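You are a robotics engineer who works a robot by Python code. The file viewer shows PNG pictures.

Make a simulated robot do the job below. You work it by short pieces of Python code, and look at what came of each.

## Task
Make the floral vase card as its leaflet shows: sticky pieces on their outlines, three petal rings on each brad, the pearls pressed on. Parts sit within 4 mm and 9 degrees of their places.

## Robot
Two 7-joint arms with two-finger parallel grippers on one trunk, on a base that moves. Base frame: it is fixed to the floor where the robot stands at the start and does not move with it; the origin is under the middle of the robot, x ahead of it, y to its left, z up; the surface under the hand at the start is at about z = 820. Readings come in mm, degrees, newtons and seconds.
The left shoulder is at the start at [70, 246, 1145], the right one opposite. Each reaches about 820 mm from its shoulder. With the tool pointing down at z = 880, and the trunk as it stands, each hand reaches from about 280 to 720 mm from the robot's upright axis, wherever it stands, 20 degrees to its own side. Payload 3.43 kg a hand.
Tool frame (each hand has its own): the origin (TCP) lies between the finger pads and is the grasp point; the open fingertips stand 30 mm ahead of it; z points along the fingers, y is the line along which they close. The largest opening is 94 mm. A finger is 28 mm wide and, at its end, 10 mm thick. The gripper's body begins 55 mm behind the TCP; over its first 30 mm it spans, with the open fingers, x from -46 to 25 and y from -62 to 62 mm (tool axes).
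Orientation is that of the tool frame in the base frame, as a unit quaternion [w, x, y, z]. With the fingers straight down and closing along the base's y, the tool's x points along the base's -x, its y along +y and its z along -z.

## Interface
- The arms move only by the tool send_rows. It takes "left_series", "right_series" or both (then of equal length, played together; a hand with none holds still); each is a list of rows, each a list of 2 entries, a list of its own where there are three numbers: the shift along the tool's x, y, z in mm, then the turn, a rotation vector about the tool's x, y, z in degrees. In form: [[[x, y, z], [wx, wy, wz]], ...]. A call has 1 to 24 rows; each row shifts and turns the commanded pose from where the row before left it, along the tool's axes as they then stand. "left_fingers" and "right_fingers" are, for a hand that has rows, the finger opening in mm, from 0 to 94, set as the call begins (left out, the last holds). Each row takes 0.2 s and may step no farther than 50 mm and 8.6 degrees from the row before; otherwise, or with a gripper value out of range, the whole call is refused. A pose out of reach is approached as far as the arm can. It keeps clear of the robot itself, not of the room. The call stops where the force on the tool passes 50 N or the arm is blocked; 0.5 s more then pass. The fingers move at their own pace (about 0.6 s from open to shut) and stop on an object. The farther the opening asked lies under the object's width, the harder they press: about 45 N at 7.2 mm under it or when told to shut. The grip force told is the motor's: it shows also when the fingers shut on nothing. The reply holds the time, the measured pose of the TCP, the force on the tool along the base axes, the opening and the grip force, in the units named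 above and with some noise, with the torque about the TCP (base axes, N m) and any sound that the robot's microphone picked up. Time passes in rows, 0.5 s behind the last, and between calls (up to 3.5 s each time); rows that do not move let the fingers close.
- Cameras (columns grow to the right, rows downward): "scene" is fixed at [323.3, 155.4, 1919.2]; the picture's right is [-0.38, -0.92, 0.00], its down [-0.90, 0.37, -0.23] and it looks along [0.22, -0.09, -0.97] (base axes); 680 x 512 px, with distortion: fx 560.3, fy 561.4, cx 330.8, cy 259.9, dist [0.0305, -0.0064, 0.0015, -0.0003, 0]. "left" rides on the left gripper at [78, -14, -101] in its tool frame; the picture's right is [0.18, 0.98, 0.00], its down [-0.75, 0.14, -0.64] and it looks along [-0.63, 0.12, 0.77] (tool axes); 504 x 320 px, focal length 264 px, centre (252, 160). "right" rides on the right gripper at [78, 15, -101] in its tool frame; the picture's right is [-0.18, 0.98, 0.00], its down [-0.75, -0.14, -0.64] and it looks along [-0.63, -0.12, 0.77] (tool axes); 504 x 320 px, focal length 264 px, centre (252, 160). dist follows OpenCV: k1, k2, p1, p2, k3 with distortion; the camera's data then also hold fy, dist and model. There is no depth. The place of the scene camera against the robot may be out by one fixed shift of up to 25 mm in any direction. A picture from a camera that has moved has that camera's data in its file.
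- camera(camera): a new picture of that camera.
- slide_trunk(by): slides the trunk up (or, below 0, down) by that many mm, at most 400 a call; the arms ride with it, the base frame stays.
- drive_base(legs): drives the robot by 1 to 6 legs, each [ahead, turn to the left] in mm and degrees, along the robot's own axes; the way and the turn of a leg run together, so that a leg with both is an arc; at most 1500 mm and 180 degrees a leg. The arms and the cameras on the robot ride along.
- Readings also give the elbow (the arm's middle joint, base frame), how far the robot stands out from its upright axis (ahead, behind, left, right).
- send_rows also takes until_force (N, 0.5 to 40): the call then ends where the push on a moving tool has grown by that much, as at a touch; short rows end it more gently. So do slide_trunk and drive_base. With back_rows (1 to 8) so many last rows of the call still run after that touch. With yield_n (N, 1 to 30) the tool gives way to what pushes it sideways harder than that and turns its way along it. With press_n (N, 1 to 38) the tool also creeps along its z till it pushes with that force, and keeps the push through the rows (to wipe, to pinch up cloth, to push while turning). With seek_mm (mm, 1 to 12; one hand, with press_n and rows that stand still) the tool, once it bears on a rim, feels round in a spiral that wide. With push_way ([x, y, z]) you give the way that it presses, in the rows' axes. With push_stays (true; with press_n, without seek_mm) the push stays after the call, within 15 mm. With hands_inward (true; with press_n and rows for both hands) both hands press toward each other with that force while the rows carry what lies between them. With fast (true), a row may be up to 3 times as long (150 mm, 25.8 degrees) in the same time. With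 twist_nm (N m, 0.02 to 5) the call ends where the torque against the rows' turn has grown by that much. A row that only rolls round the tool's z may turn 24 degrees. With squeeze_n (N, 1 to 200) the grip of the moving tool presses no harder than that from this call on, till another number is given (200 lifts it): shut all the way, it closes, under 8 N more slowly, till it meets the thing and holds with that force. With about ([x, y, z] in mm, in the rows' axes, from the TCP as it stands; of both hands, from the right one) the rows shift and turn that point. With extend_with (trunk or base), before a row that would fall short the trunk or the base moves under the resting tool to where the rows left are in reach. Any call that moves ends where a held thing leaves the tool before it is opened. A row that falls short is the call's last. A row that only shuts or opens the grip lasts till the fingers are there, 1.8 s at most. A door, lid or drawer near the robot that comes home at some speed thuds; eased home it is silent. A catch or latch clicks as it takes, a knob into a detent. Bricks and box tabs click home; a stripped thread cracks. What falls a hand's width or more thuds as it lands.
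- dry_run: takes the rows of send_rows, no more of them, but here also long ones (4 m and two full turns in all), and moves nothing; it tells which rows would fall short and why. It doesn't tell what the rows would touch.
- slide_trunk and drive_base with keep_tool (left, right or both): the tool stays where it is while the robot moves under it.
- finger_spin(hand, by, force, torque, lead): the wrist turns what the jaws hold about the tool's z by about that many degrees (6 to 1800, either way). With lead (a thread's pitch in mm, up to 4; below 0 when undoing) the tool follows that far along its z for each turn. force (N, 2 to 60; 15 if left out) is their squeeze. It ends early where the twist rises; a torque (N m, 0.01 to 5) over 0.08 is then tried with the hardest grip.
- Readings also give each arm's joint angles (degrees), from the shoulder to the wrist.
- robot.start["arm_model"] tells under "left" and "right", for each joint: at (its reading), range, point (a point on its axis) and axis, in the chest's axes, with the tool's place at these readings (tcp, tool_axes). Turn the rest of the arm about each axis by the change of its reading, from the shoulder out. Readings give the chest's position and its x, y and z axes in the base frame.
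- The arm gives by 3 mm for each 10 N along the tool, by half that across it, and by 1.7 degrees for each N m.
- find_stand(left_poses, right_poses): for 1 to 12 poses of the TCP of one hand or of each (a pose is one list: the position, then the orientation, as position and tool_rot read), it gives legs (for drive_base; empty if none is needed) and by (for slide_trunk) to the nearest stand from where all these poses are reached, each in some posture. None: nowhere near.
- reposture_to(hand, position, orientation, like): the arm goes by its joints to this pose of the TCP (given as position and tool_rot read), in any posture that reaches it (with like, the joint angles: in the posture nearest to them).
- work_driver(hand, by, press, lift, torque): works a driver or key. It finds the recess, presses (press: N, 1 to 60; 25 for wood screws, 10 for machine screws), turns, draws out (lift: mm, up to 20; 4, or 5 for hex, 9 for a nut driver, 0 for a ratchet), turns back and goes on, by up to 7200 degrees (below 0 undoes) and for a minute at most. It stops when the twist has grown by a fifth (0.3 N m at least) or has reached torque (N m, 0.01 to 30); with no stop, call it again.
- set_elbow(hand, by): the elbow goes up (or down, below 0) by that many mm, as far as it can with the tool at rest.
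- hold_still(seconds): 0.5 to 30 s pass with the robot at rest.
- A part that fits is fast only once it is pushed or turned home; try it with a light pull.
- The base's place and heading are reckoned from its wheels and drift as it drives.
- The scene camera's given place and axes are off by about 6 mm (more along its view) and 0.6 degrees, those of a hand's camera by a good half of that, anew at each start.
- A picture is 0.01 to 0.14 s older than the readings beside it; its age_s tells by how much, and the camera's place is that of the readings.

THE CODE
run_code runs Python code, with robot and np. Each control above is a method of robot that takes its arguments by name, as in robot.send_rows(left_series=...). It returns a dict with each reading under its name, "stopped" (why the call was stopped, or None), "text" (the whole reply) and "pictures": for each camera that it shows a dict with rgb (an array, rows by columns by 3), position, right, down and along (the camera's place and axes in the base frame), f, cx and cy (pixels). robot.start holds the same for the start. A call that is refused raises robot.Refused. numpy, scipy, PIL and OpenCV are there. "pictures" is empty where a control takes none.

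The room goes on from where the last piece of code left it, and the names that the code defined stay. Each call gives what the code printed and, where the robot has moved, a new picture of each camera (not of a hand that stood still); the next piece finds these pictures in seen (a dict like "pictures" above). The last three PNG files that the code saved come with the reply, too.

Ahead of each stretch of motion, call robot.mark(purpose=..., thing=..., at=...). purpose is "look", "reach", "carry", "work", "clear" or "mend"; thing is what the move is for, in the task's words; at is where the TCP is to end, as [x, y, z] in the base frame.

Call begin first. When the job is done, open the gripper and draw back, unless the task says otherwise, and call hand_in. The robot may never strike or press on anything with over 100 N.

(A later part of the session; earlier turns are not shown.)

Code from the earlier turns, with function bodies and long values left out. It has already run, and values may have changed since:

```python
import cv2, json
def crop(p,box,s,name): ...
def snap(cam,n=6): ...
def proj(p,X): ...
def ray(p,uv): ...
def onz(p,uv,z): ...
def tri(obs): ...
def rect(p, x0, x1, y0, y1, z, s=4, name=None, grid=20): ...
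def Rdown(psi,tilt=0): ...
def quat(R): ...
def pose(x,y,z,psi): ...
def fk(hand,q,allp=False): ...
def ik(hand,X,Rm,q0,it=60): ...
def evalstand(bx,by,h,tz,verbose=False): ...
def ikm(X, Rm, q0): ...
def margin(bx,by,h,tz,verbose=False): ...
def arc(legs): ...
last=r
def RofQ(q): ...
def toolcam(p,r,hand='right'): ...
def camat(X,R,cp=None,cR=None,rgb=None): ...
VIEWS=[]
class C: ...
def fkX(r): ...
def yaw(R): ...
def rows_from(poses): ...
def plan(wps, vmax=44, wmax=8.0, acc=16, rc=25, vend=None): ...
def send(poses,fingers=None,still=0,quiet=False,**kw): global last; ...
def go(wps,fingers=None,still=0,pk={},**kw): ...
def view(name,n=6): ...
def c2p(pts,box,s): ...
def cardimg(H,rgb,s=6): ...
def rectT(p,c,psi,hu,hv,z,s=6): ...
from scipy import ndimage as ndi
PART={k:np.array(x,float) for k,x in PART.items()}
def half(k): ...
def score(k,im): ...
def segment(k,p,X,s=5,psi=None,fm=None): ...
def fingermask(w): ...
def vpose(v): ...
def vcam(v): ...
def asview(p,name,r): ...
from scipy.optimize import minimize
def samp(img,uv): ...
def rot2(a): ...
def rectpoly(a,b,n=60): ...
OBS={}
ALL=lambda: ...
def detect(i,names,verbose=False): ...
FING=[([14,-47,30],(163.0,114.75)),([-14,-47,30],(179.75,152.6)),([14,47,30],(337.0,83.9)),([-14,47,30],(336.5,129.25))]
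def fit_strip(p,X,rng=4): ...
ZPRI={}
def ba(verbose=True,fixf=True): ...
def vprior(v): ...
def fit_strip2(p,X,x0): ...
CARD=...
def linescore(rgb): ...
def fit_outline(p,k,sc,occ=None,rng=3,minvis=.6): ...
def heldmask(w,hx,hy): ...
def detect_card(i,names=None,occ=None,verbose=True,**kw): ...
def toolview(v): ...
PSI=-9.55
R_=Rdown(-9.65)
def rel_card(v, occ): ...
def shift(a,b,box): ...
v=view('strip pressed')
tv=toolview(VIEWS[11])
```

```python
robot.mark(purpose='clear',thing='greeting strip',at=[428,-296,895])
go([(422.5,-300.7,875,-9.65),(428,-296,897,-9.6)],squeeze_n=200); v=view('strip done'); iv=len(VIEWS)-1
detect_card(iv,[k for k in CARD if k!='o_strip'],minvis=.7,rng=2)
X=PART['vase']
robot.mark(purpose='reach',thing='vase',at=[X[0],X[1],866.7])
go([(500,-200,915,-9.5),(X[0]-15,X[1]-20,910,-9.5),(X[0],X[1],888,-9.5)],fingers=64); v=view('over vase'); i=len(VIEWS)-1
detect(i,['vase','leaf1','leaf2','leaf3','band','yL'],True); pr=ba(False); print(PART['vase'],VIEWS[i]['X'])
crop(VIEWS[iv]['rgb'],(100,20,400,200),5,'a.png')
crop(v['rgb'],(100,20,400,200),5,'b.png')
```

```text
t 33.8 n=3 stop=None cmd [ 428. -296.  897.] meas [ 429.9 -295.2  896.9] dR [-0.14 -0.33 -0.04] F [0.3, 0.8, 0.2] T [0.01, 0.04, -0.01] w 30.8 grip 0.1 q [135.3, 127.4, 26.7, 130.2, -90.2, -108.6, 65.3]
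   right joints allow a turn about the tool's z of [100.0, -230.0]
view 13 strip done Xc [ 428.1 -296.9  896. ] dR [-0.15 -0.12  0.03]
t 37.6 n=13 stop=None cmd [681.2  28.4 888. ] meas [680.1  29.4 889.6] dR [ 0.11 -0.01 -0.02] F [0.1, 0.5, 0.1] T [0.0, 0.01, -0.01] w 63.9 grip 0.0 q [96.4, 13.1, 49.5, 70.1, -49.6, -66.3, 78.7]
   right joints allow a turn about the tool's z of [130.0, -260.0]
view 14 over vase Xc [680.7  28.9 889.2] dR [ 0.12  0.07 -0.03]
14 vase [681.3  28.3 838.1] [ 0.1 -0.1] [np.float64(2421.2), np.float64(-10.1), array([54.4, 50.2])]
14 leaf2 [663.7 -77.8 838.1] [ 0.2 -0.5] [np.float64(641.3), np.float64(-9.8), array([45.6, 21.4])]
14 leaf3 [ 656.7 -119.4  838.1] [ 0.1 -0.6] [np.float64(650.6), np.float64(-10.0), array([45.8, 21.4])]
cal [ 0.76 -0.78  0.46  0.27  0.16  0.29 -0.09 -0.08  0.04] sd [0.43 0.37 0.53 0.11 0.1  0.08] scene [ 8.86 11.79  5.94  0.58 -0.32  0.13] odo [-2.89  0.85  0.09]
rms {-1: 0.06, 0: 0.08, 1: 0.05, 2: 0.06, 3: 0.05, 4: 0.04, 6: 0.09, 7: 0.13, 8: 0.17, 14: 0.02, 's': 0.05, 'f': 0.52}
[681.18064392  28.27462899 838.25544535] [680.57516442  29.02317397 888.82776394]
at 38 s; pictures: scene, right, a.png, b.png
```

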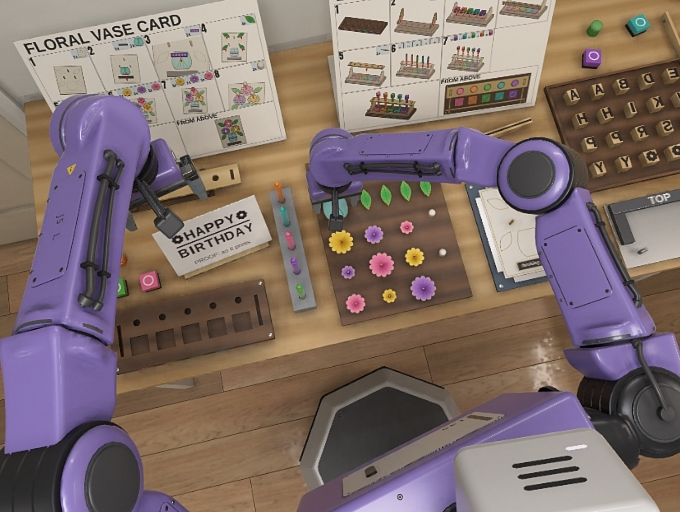

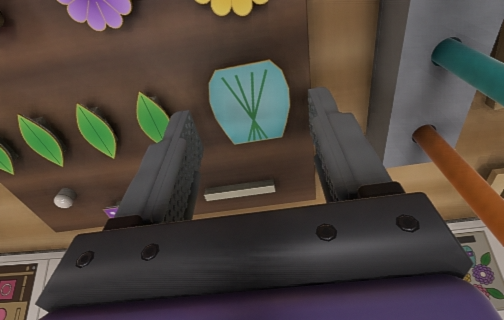

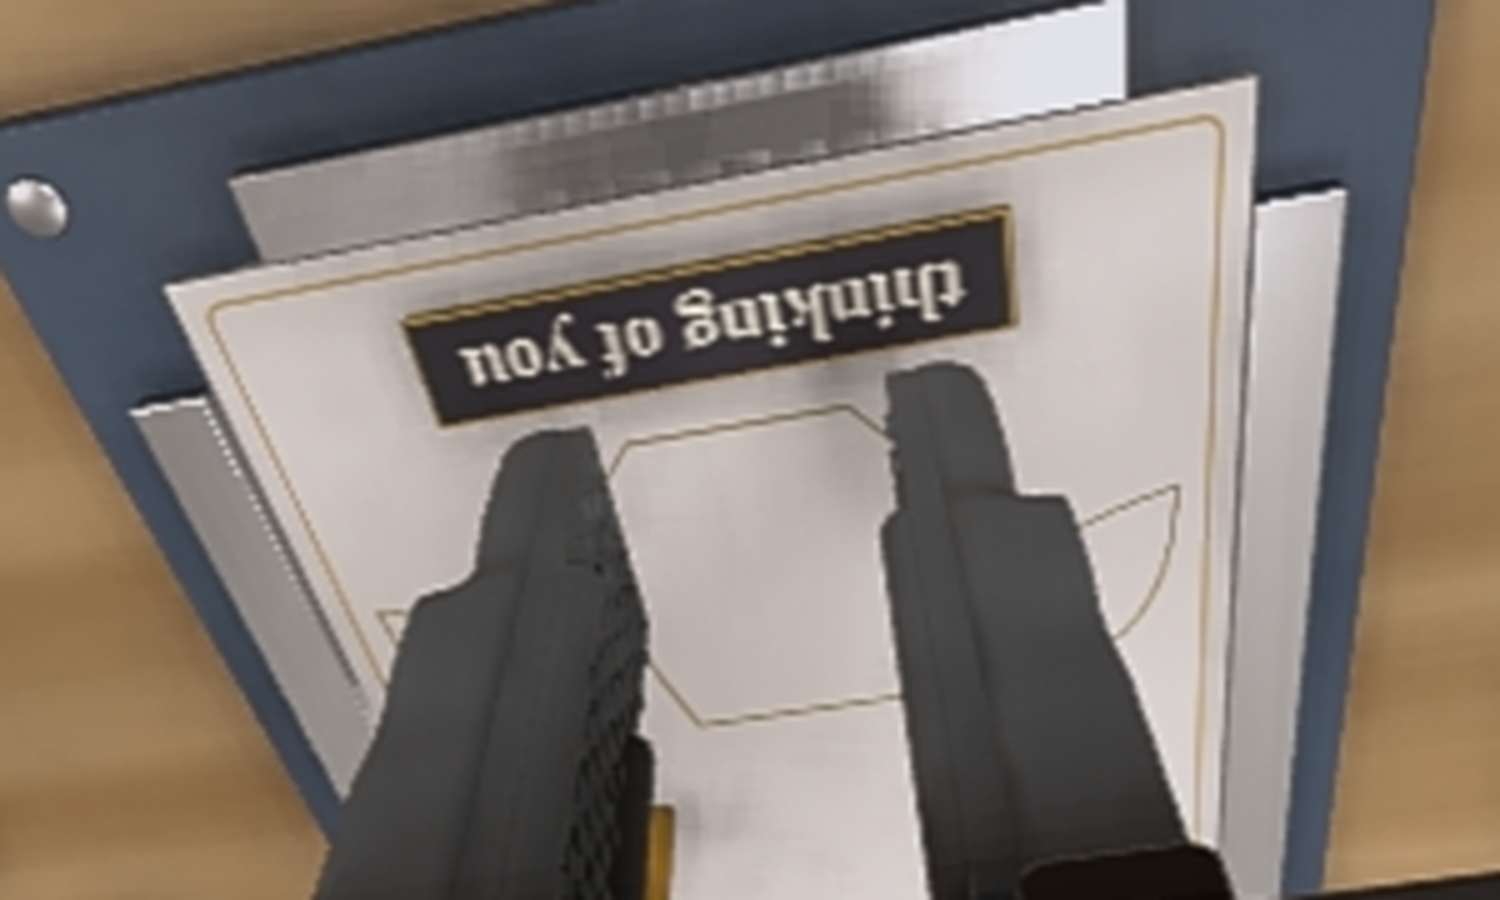

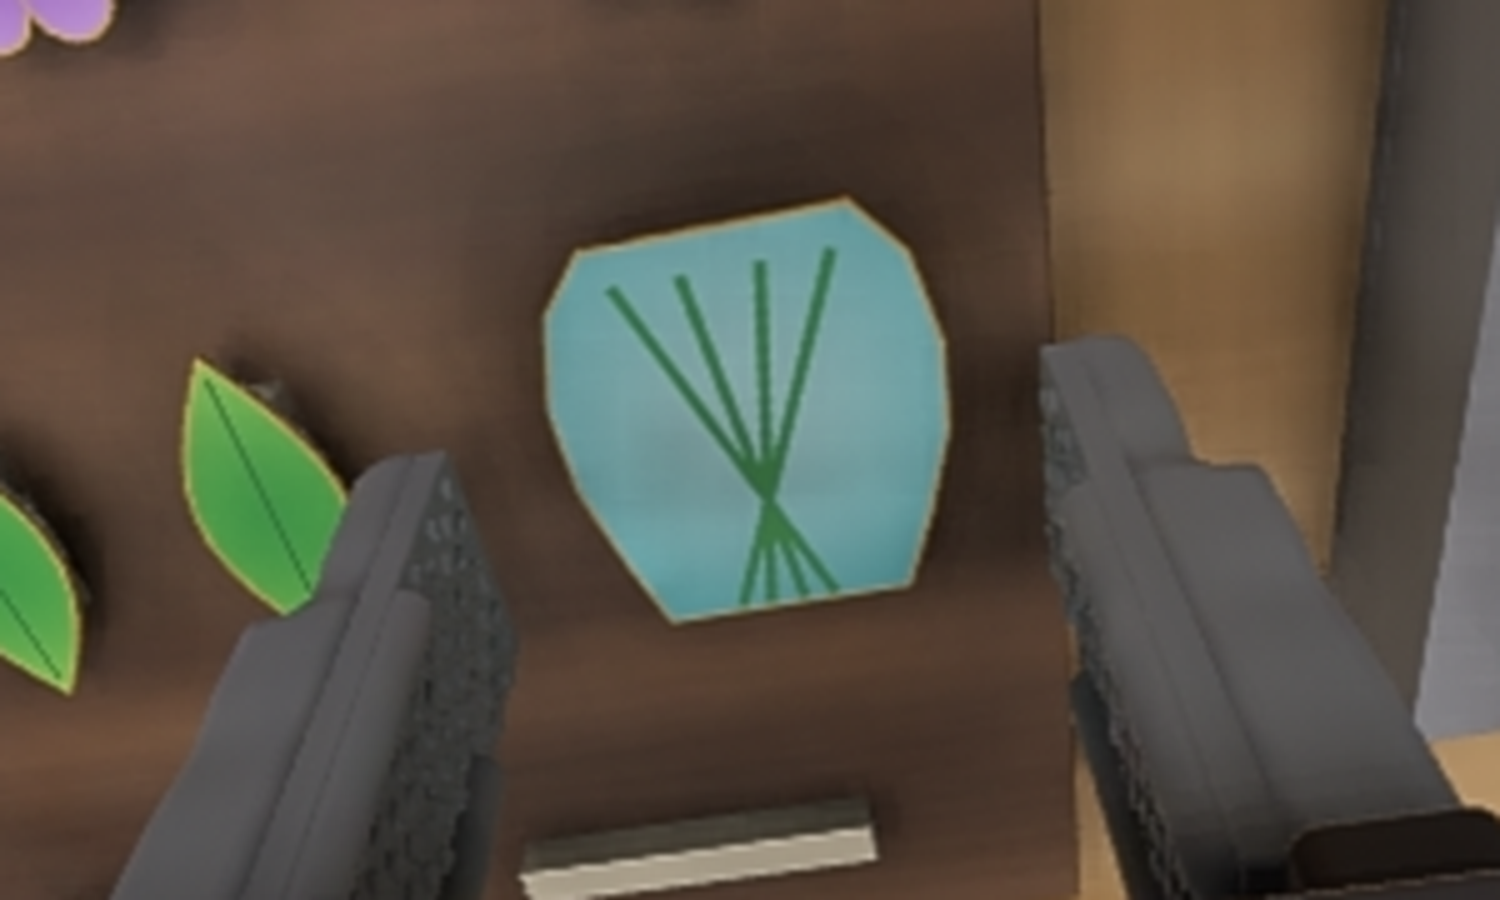

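```python
def inhand(v,k,z,psi=0,X=(0,0)):
    o=segment(k,toolview(v),np.array([X[0],X[1],z]),psi=psi); return o
X=PART['vase']
go([(X[0]+.4,X[1]-.5,866.2,-9.7)],pk=dict(acc=7)); v=view('at vase'); i=len(VIEWS)-1
detect(i,['leaf2','leaf3'],True)
p=vcam(v); o=segment('vase',p,PART['vase']); print(o['c'],o['area'],o['ext'],o['ang']); OBS[(i,'vase')]=(o['uv'],.3)
pr=ba(False); print(PART['vase'],VIEWS[i]['X'])
for j in (1,14,i): o=segment('vase',vcam(VIEWS[j]),PART['vase']); print(j,o['area'],o['ext'])
crop(v['rgb'],(100,20,400,200),5,'b.png')
```

```text
t 39.0 n=4 stop=None cmd [681.6  27.8 866.2] meas [682.9  27.  866.3] dR [0.   0.   0.06] F [-0.3, -1.0, -0.4] T [-0.03, 0.0, 0.0] w 63.9 grip 0.2 q [93.1, 12.4, 49.9, 67.2, -51.2, -65.2, 77.7]
   right joints allow a turn about the tool's z of [140.0, -260.0]
view 15 at vase Xc [681.1  28.5 867.7] dR [0.14 0.05 0.17]
15 leaf2 [663.8 -77.4 838.3] [0.2 0. ] [np.float64(637.6), np.float64(-10.0), array([46. , 21.2])]
[681.35913598  28.48204676 838.25544535] 2389.88 (np.float64(54.2), np.float64(49.8)) -10.500594241389408
cal [ 0.75 -0.8   0.45  0.28  0.17  0.29 -0.09 -0.08  0.04] sd [0.43 0.36 0.53 0.11 0.1  0.08] scene [ 8.94 11.73  6.1   0.58 -0.31  0.13] odo [-2.89  0.82  0.09]
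rms {-1: 0.06, 0: 0.08, 1: 0.05, 2: 0.06, 3: 0.05, 4: 0.04, 6: 0.1, 7: 0.13, 8: 0.17, 14: 0.02, 15: 0.02, 's': 0.05, 'f': 0.52}
[681.17611027  28.35071456 838.20847861] [681.88953731  27.63327497 866.76174854]
1 2428.92 (np.float64(54.6), np.float64(50.6))
14 2403.16 (np.float64(54.2), np.float64(50.0))
15 2382.3599999999997 (np.float64(54.2), np.float64(49.6))
at 39 s; pictures: scene, right, b.png
```

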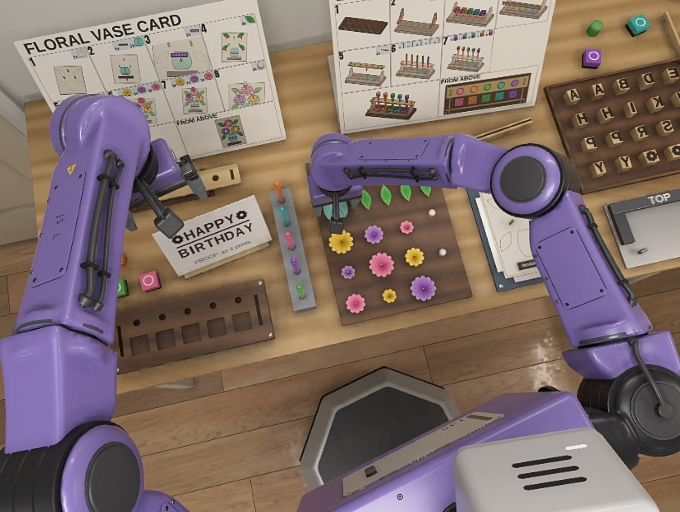

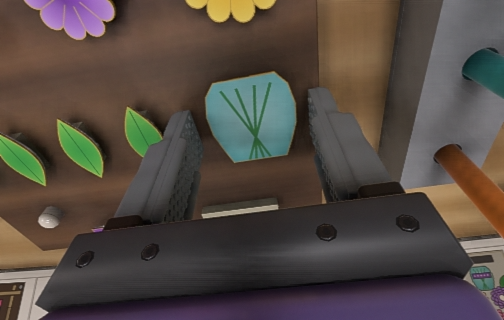

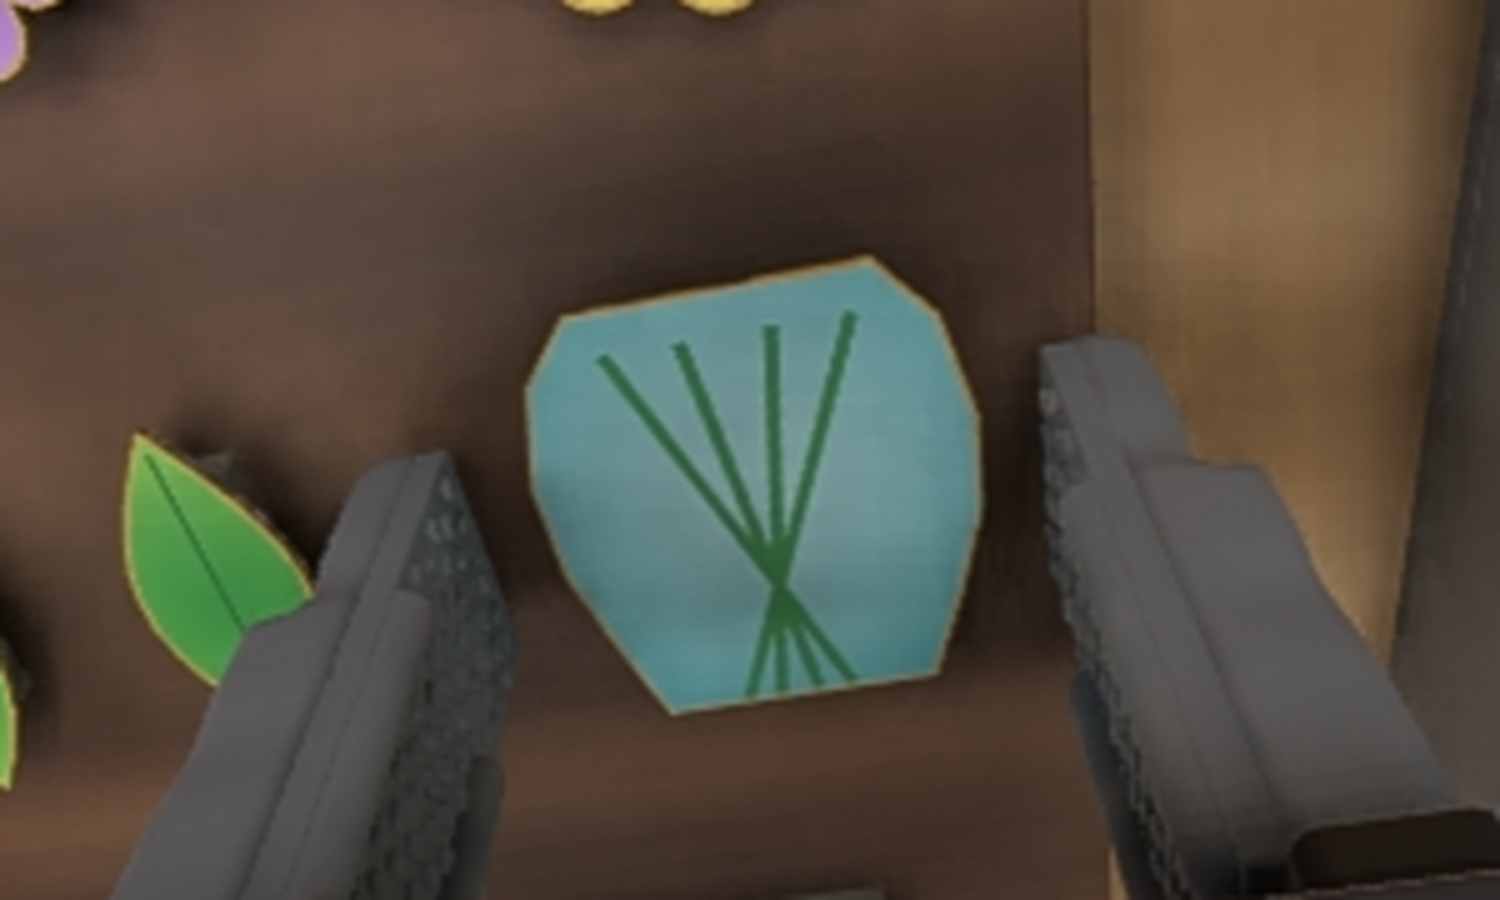

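```python
send([],fingers=0,still=1,squeeze_n=14); v=view('vase held')
crop(v['rgb'],(100,20,400,200),5,'b.png')
```

```text
t 40.3 n=1 stop=None cmd [681.6  27.8 866.2] meas [683.4  27.3 865.8] dR [ 0.11 -0.01  0.06] F [0.4, 1.8, 0.9] T [0.03, -0.01, -0.06] w 49.2 grip 11.6 q [93.0, 12.3, 49.9, 67.0, -51.2, -65.1, 77.5]
   left_mean force [-0.13, -0.07, 0.02]
   right_mean force [-0.01, 0.15, 0.0]
   right joints allow a turn about the tool's z of [140.0, -260.0]
view 16 vase held Xc [681.5  28.9 867.2] dR [0.24 0.07 0.14]
at 40 s; pictures: scene, right, b.png
```

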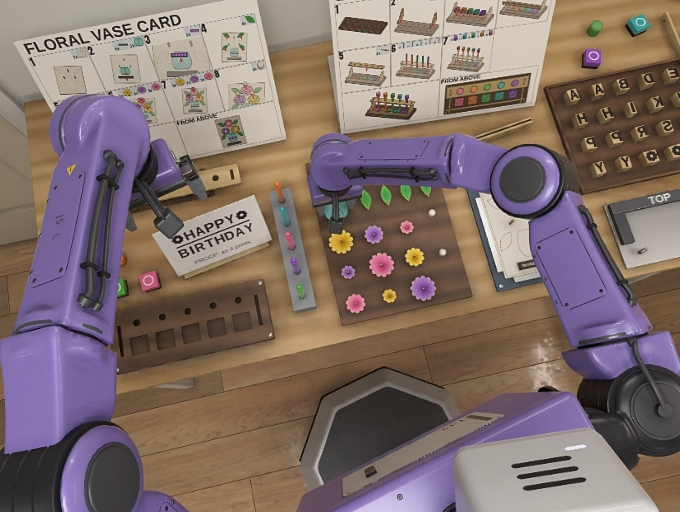

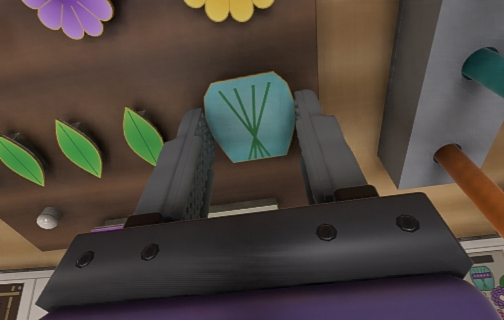

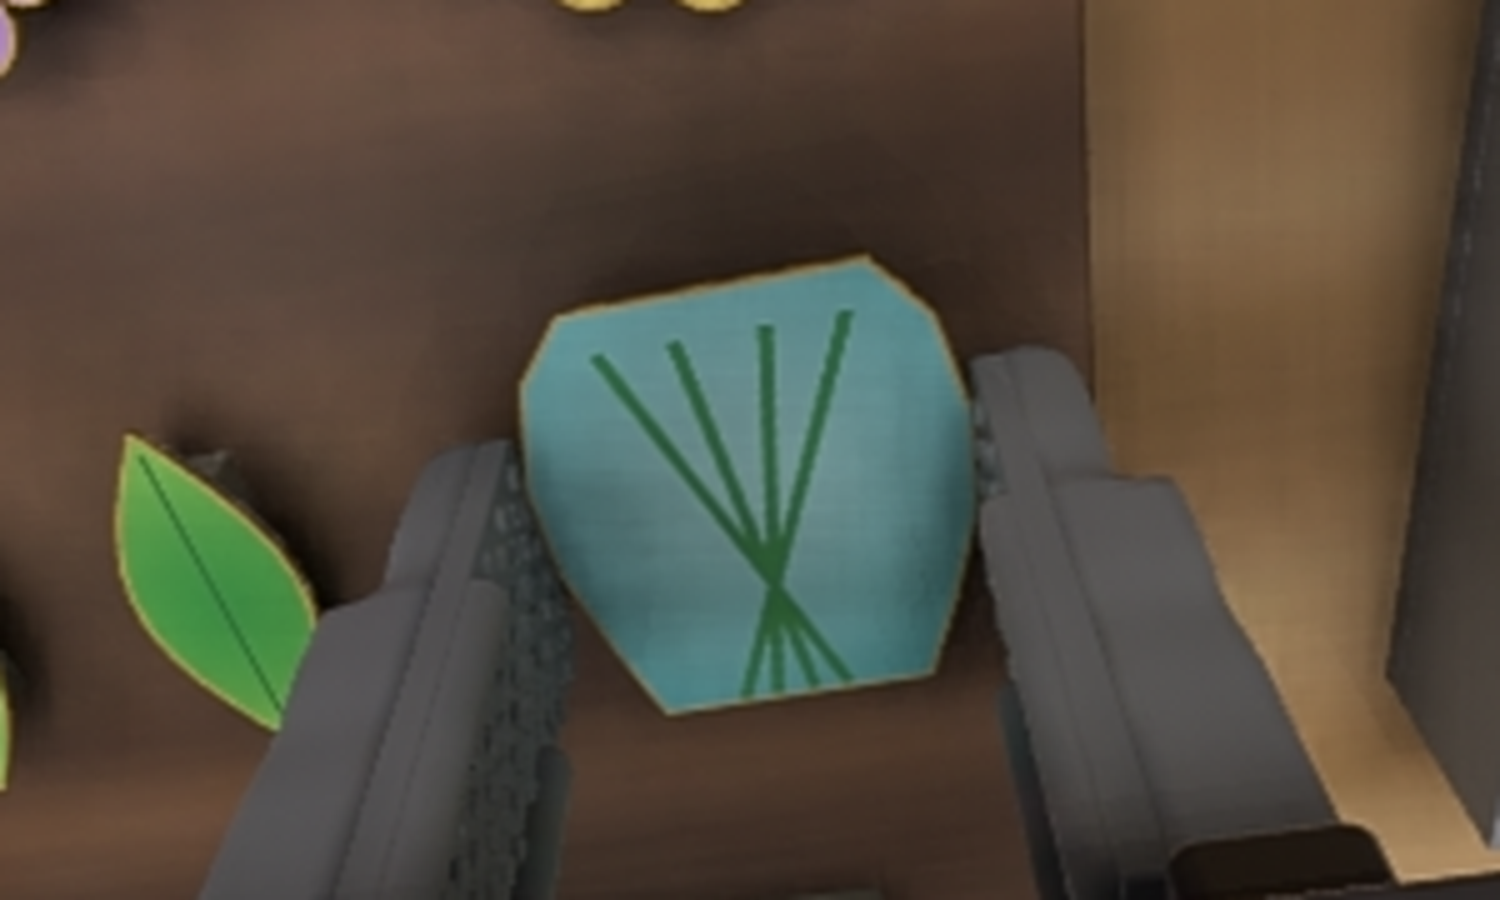

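```python
T=PART['o_vase'][:2]+rot2(PSI)@[.7,0]
robot.mark(purpose='carry',thing='vase',at=[T[0],T[1],860])
go([(C.X[0],C.X[1],908,-9.7),(T[0]+10,T[1]+25,908,-9.7),(T[0],T[1],872,-9.7)],pk=dict(rc=22)); v=view('vase low'); i=len(VIEWS)-1
crop(v['rgb'],(100,20,400,210),5,'b.png')
```

```text
t 43.6 n=13 stop=None cmd [ 463.2 -307.2  872. ] meas [ 463.1 -308.8  872. ] dR [-0.01 -0.11  0.3 ] F [0.3, -0.1, -0.2] T [0.0, 0.0, 0.01] w 49.2 grip 10.9 q [132.8, 107.0, 20.9, 120.3, -89.6, -86.7, 62.2]
   right joints allow a turn about the tool's z of [110.0, -230.0]
view 17 vase low Xc [ 464.2 -309.   871.9] dR [ 0.   -0.02  0.25]
at 44 s; pictures: scene, right, b.png
```

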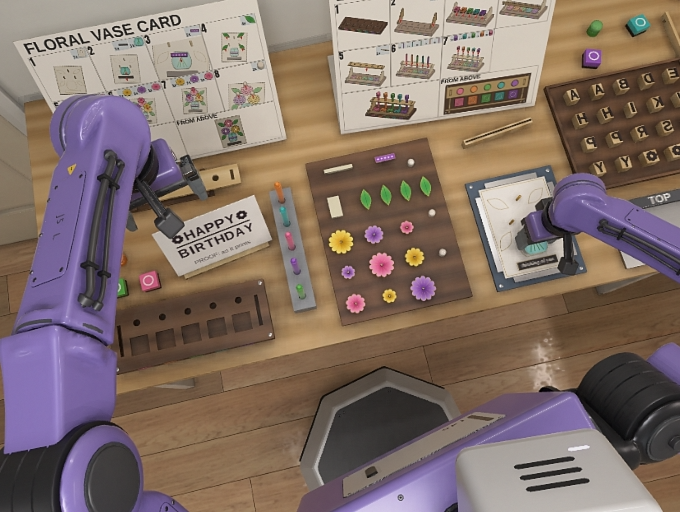

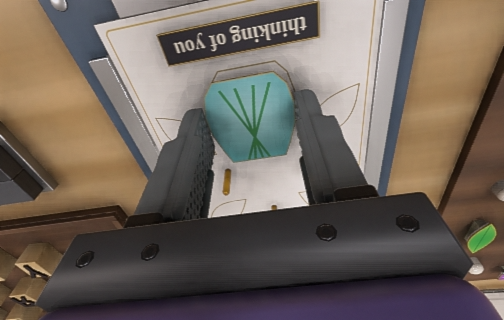

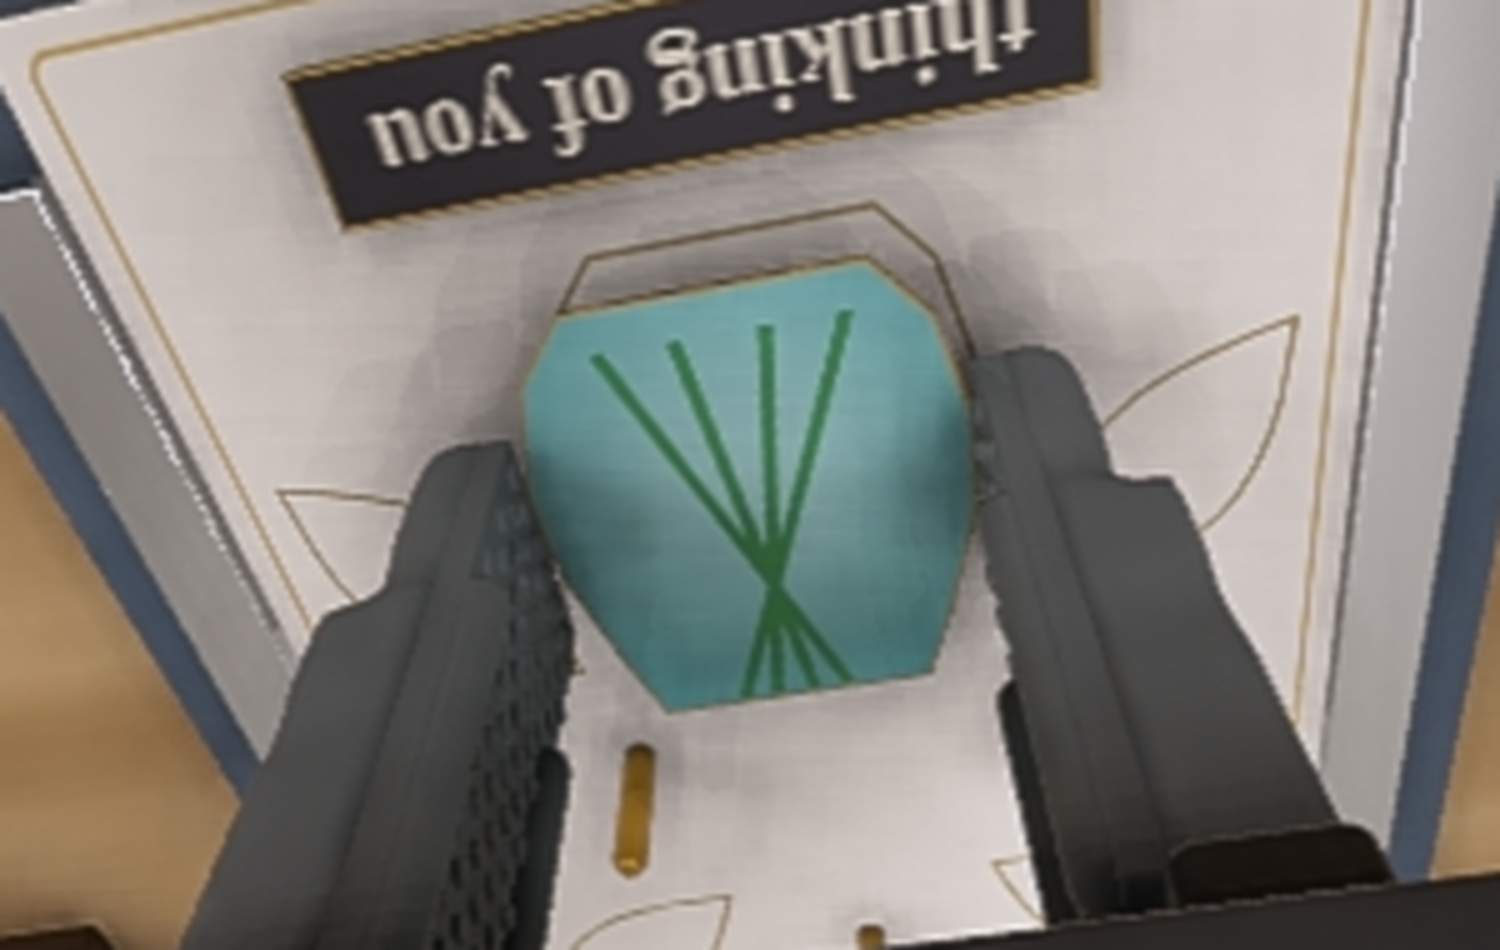

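```python
tv=toolview(v)
a=onz(tv,c2p([(587,260),(873,203),(935,256)],(100,20),5),-42.9); b=onz(tv,c2p([(556,316),(867,256),(935,314)],(100,20),5),-28.3)
print(a.round(1),b.round(1)); d=(a-b).mean(0)[:2]; print(d)
ang=lambda q: np.degrees(np.arctan2(-(q[1]-q[0])[0],(q[1]-q[0])[1])); print(ang(a),ang(b))
T2=C.X[:2]+rot2(-9.7)@d; R_=Rdown(-9.7+.5*(ang(a)-ang(b))); print(T2)
robot.mark(purpose='work',thing='vase',at=[T2[0],T2[1],860])
send([(np.r_[T2,z],R_) for z in (869,865,862,860,858,856.2)],still=4); v=view('vase pressed')
print(shift(VIEWS[17]['rgb'],v['rgb'],(215,85,285,155)))
crop(v['rgb'],(100,20,400,210),5,'b.png')
```

```text
[[-27.5 -14.1 -42.9]
 [-27.8  17.8 -42.9]
 [-20.7  23.8 -42.9]] [[-27.7 -15.9 -28.3]
 [-27.9  16.2 -28.3]
 [-20.6  22.2 -28.3]]
[0.07016761 1.67103563]
0.4552341701341931 0.3616133376989432
[ 463.5151369  -305.52326984]
t 45.7 n=10 stop=None cmd [ 463.5 -305.5  856.2] meas [ 465.3 -305.5  859.7] dR [-0.12 -0.1   0.25] F [-0.3, -1.3, 7.3] T [-0.02, 0.04, -0.02] w 49.2 grip 11.3 q [134.8, 104.2, 15.9, 118.8, -91.2, -82.2, 62.3]
   left_mean force [-0.07, -0.1, -0.03]
   right_mean force [-0.38, -0.89, 6.9]
   right joints allow a turn about the tool's z of [110.0, -230.0]
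view 18 vase pressed Xc [ 464.9 -305.9  859.5] dR [-0.12 -0.14  0.1 ]
(array([0.  , 0.38], dtype=float32), 0.954)
at 46 s; pictures: scene, right, b.png
```

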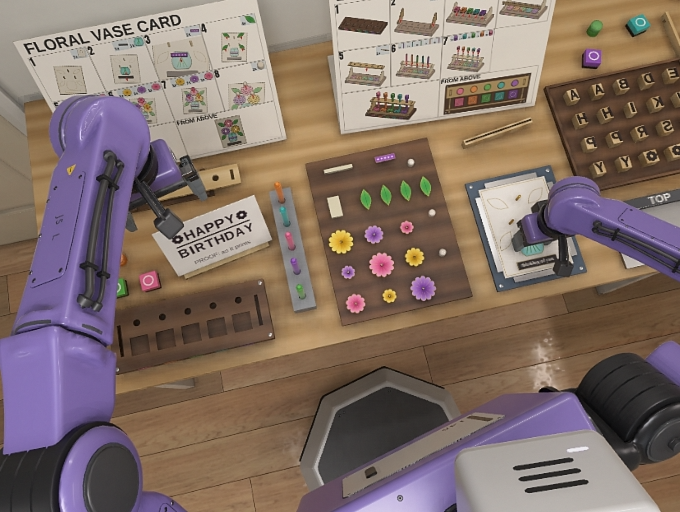

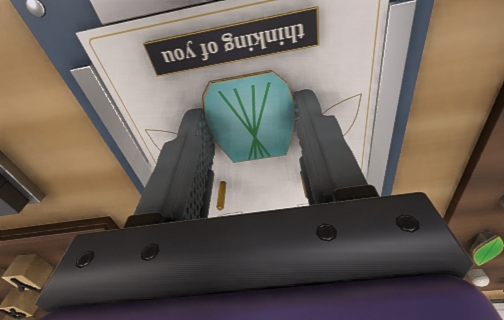

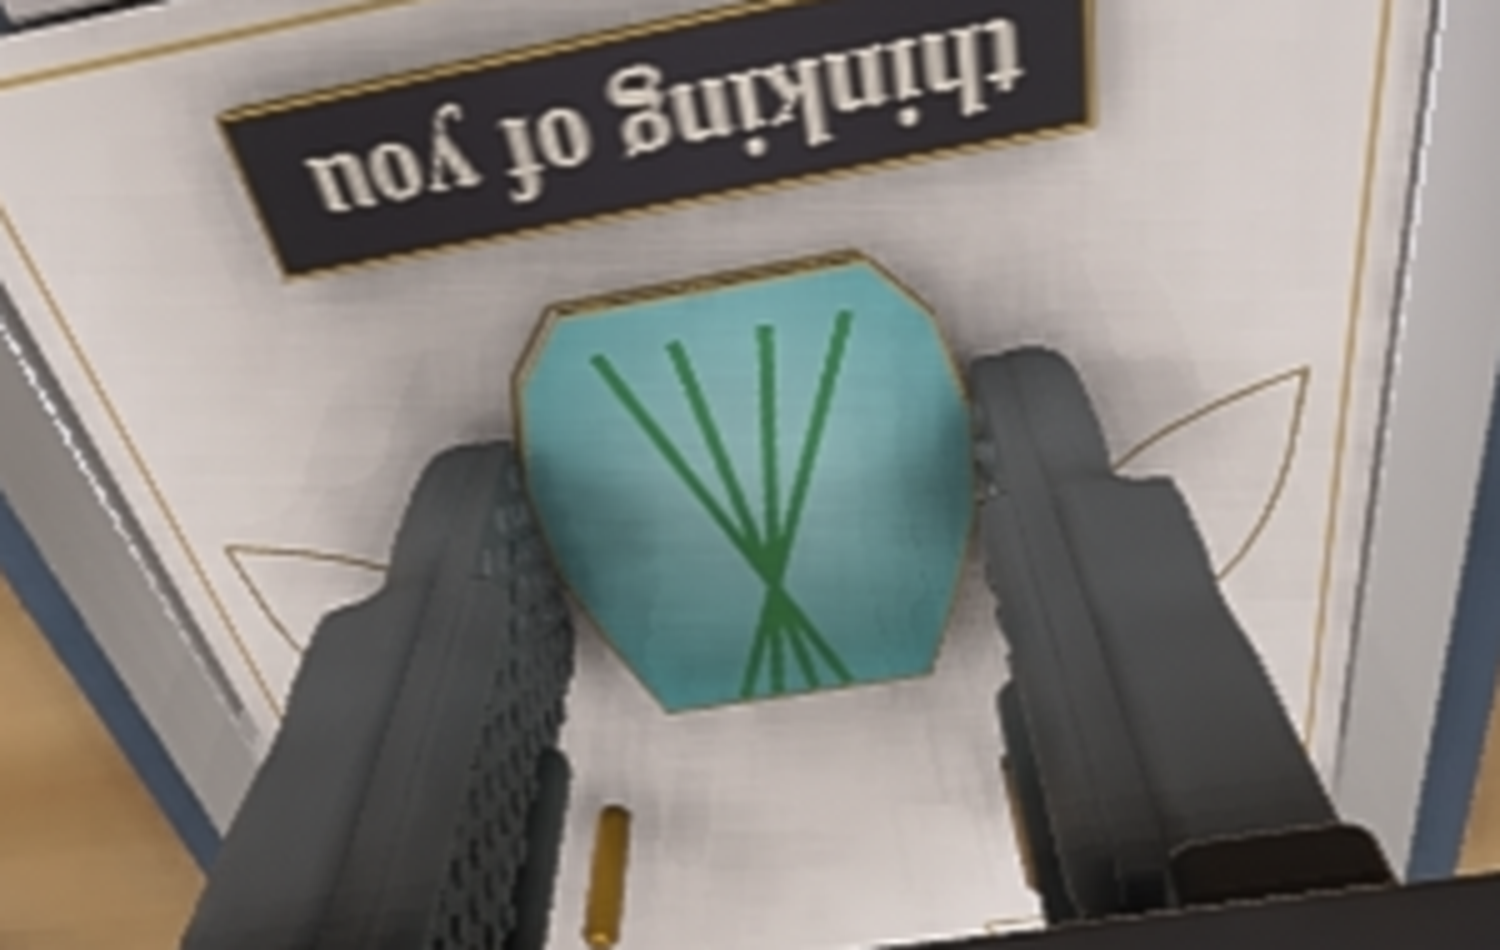

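```python
for j in (16,18): print(shift(VIEWS[17]['rgb'],VIEWS[j]['rgb'],(218,86,276,150)),shift(VIEWS[17]['rgb'],VIEWS[j]['rgb'],(240,130,275,152)),shift(VIEWS[17]['rgb'],VIEWS[j]['rgb'],(216,86,245,108)))
tv=toolview(VIEWS[18])
# card height under the hand from the leaf tips' spacing (views 17, 18), vase height from its own corners
for j,pp,z in ((17,[(279,492),(1298,317)],-42.9),(18,[(226,547),(1308,368)],-30)):
    q=onz(tv,c2p(pp,(100,20),5),z); print(j,q.round(1),np.linalg.norm(q[0]-q[1]))
crop(np.hstack([VIEWS[j]['rgb'][60:130,190:310] for j in (17,18)]),(0,0,240,70),6.4,'a.png')
crop(VIEWS[15]['rgb'],(0,90,170,200),8,'b.png')
```

```text
(array([ 0.03, -0.01], dtype=float32), 0.907) (array([ 0.08, -0.05], dtype=float32), 0.92) (array([0.29, 0.44], dtype=float32), 0.752)
(array([-0.02,  0.24], dtype=float32), 0.981) (array([-0.02,  0.13], dtype=float32), 0.986) (array([-0.05,  0.18], dtype=float32), 0.967)
17 [[ -6.3 -59.7 -42.9]
 [ -5.9  63.8 -42.9]] 123.46827833477458
18 [[ -7.  -62.2 -30. ]
 [ -6.3  60.8 -30. ]] 122.95473674064303
at 46 s; pictures: a.png, b.png
```

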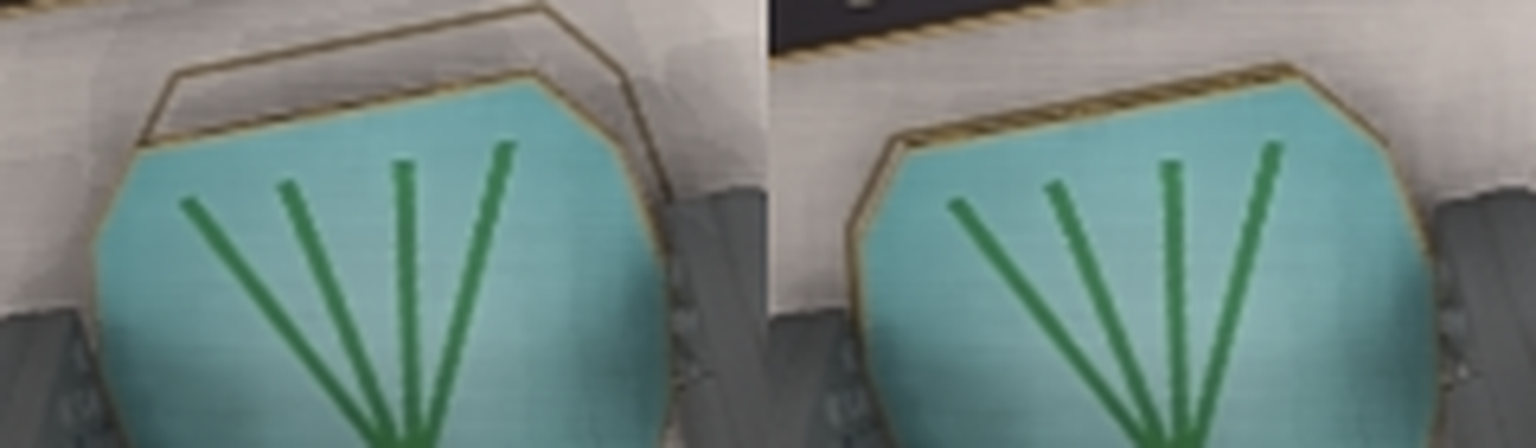

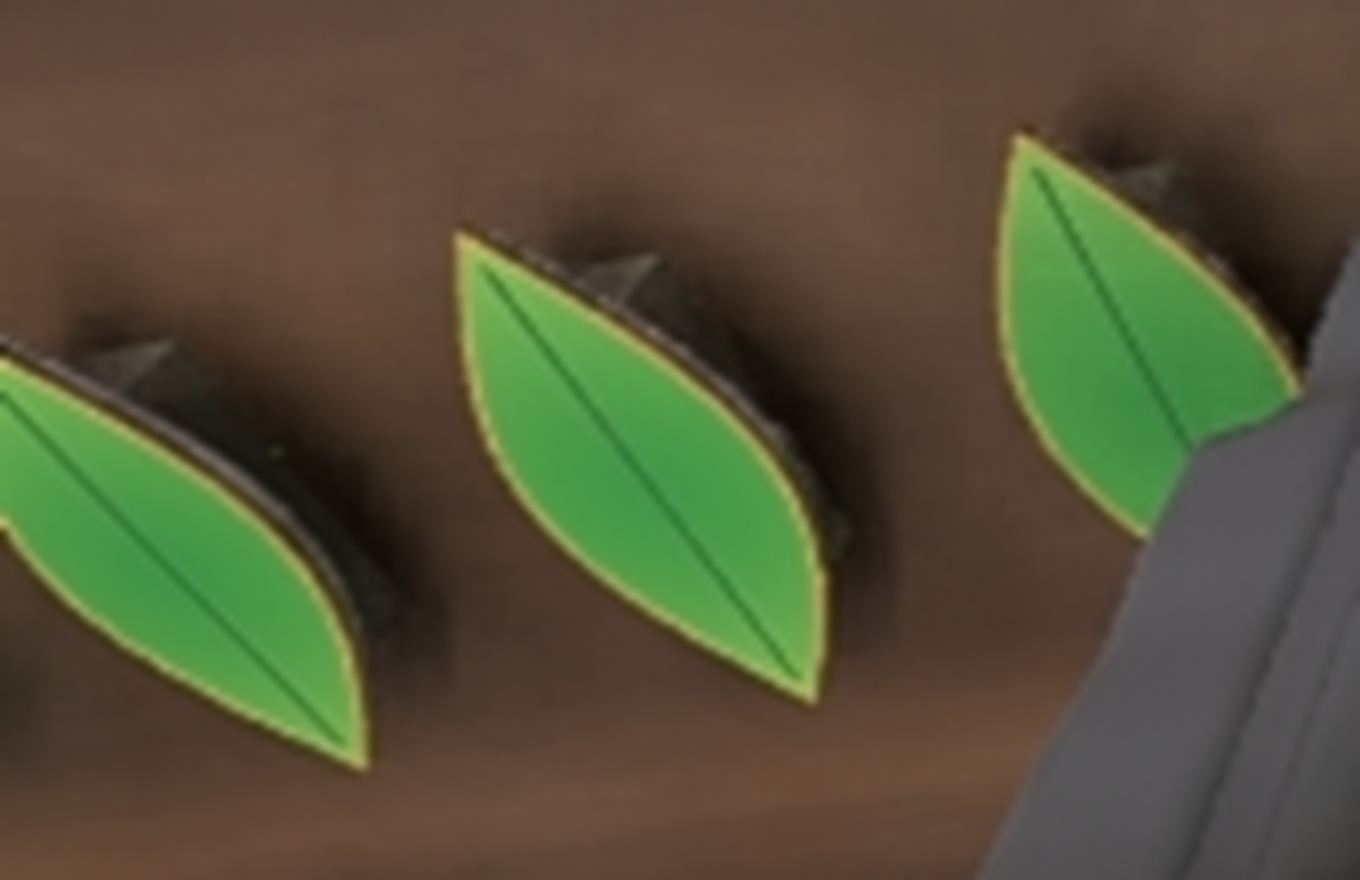

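```python
send([(np.r_[T2,z],R_) for z in (859,861)],still=4); v=view('vase pull')
print(shift(VIEWS[18]['rgb'],v['rgb'],(240,130,275,152)),shift(VIEWS[18]['rgb'],v['rgb'],(170,20,310,55)),shift(VIEWS[18]['rgb'],v['rgb'],(10,50,110,120)),shift(VIEWS[18]['rgb'],v['rgb'],(385,0,440,100)))
crop(np.vstack([VIEWS[j]['rgb'][0:130,60:440] for j in (18,19)]),(0,0,380,260),4,'a.png')
```

```text
t 47.7 n=6 stop=None cmd [ 463.5 -305.5  861. ] meas [ 463.8 -306.8  861. ] dR [-0.01 -0.11  0.25] F [-0.8, 0.8, 0.0] T [0.02, 0.0, -0.02] w 49.2 grip 11.1 q [133.9, 104.8, 17.2, 119.3, -91.0, -83.0, 62.4]
   left_mean force [-0.32, 0.15, -0.01]
   right_mean force [-0.08, 0.12, -0.11]
   right joints allow a turn about the tool's z of [110.0, -230.0]
view 19 vase pull Xc [ 463.5 -306.1  861.8] dR [-0.1  -0.06  0.1 ]
(array([ 0.01, -0.03], dtype=float32), 0.999) (array([ 0.36, -0.72], dtype=float32), 0.955) (array([2.84, 0.46], dtype=float32), 0.961) (array([-2.2 ,  1.57], dtype=float32), 0.982)
at 48 s; pictures: scene, a.png
```

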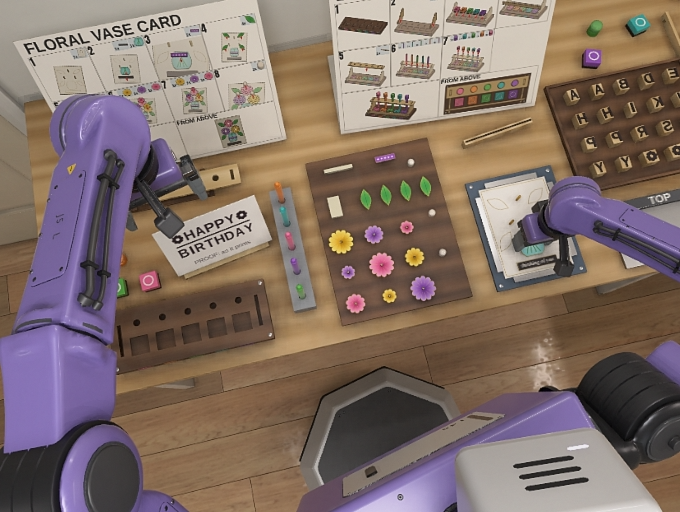

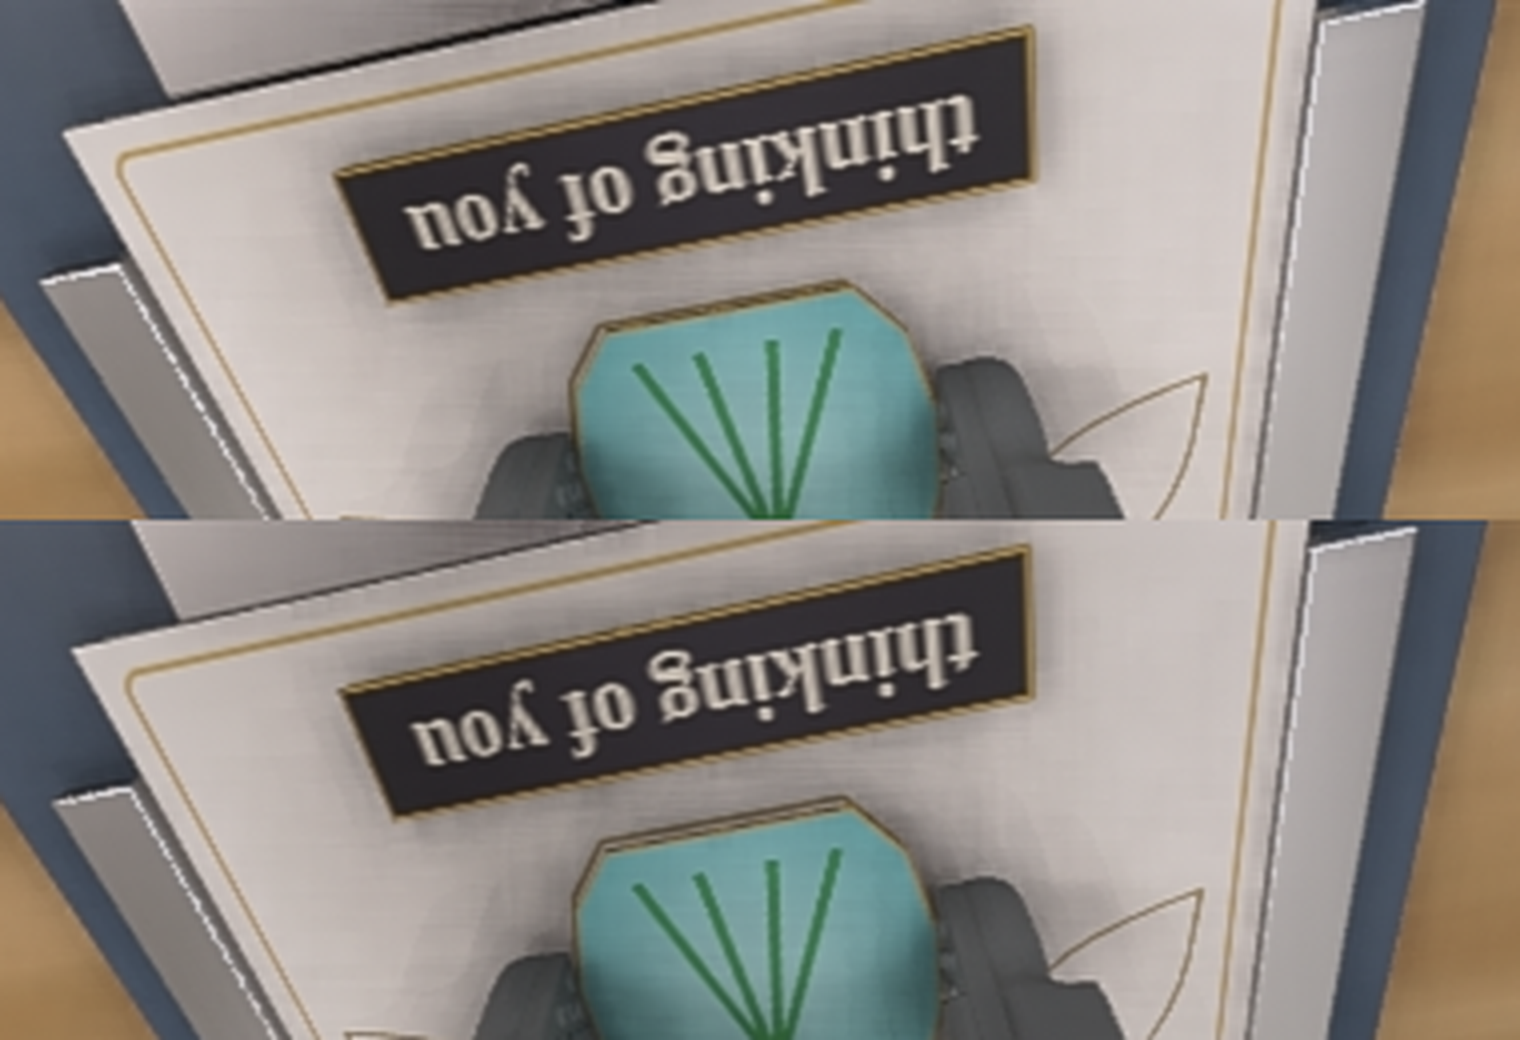

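```python
def border(v,z,u0,occ):
    tv=toolview(v); sc=linescore(v['rgb'])
    t=np.linspace(0,1,300)
    def lines(x):
        return [np.c_[u0+3+t*90,np.full(300,s*x[3])]@rot2(x[2]).T+[0,x[1]] for s in (1,-1)]+[np.c_[np.full(300,x[0]),(t*2-1)*60]@rot2(x[2]).T+[0,x[1]]]
    def uvs(x): q=np.concatenate(lines(x)); return proj(tv,np.c_[q,np.full(len(q),z)])
    x0=np.array([u0,0,0,66.]); uv=uvs(x0); ui=np.clip(np.round(uv).astype(int),0,[503,319]); ok=~ndi.binary_dilation(occ,iterations=3)[ui[:,1],ui[:,0]]&(uv[:,1]>2)
    cost=lambda x:-samp(sc,uvs(x)[ok]).mean()
    best=min((cost(x0+[a,b,0,c]),a,b,c) for a in np.arange(-2,2.1,.5) for b in np.arange(-1.5,1.6,.5) for c in np.arange(-1.5,1.1,.5)); x0=x0+[best[1],best[2],0,best[3]]
    o=minimize(cost,x0,method='Nelder-Mead',options=dict(initial_simplex=np.r_[x0[None],x0+.2*np.eye(4)],xatol=.002,fatol=.0005)); return np.round(o.x,2),round(-o.fun,1)
for j,u0,z in ((8,-16.5,-30),(9,-16.5,-30),(11,-16.5,-30),(12,-16.5,-32.6),(18,-58,-30),(19,-58,-31),(17,-58,-43)):
    print(j,VIEWS[j]['name'],z,border(VIEWS[j],z,u0,fingermask(VIEWS[j]['w'])))
```

```text
8 strip down -30 (array([-17.02,   0.41,  -0.37,  66.27]), np.float64(30.3))
9 strip pull -30 (array([-16.69,   0.36,  -0.43,  66.19]), np.float64(30.3))
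11 strip released -30 (array([-16.93,   0.33,  -0.38,  66.2 ]), np.float64(28.8))
12 strip pressed -32.6 (array([-16.63,   0.24,  -0.25,  66.05]), np.float64(26.1))
18 vase pressed -30 (array([-58.02,  -0.93,  -0.17,  65.91]), np.float64(29.0))
19 vase pull -31 (array([-57.95,  -0.77,  -0.16,  65.5 ]), np.float64(29.5))
17 vase low -43 (array([-57.75,   1.84,  -0.2 ,  66.15]), np.float64(27.8))
at 48 s; pictures: none, as the robot has not moved
```

```python
robot.mark(purpose='mend',thing='vase',at=[T2[0],T2[1],860])
T2=T2+rot2(-9.7)@[-.6,-.5]
send([(np.r_[T2,z],R_) for z in (859,856,853,851.5)],still=6); v=view('vase pressed hard')
print(border(v,-30,-58,fingermask(49)),shift(VIEWS[19]['rgb'],v['rgb'],(240,130,275,152)))
send([(np.r_[T2,z],R_) for z in (856,859,860.6)],still=4); v=view('vase pull2')
print(border(v,-30.5,-58,fingermask(49)),shift(VIEWS[19]['rgb'],v['rgb'],(240,130,275,152)))
crop(np.vstack([VIEWS[j]['rgb'][0:130,60:440] for j in (-2,-1)]),(0,0,380,260),4,'a.png')
```

```text
t 49.8 n=10 stop=None cmd [ 462.8 -305.9  851.5] meas [ 464.6 -305.5  859. ] dR [-0.25 -0.21  0.14] F [-3.3, -6.2, 19.3] T [0.04, 0.18, 0.0] w 48.9 grip 11.7 q [137.1, 104.7, 13.3, 118.3, -91.9, -82.2, 62.1]
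   left_mean force [0.14, 0.25, 0.15]
   right_mean force [-2.41, -4.74, 17.91]
   right joints allow a turn about the tool's z of [110.0, -230.0]
view 20 vase pressed hard Xc [ 464.8 -306.3  858.8] dR [-0.23 -0.2   0.2 ]
(array([-57.51,  -0.98,  -0.22,  66.25]), np.float64(29.1)) (array([-0.19,  0.59], dtype=float32), 0.974)
t 51.3 n=7 stop=None cmd [ 462.8 -305.9  860.6] meas [ 462.2 -307.   860.8] dR [-0.12 -0.1   0.14] F [-0.4, 0.2, 0.5] T [-0.01, 0.0, 0.0] w 49.1 grip 10.6 q [135.4, 105.5, 15.5, 118.9, -91.7, -83.1, 62.1]
   left_mean force [0.24, 0.12, -0.09]
   right_mean force [0.08, 0.03, -0.04]
   right joints allow a turn about the tool's z of [110.0, -230.0]
view 21 vase pull2 Xc [ 462.4 -306.9  860.1] dR [ 0.02 -0.04  0.1 ]
(array([-56.95,  -0.39,  -0.11,  65.75]), np.float64(29.5)) (array([-0.07,  0.55], dtype=float32), 0.993)
at 51 s; pictures: scene, a.png
```

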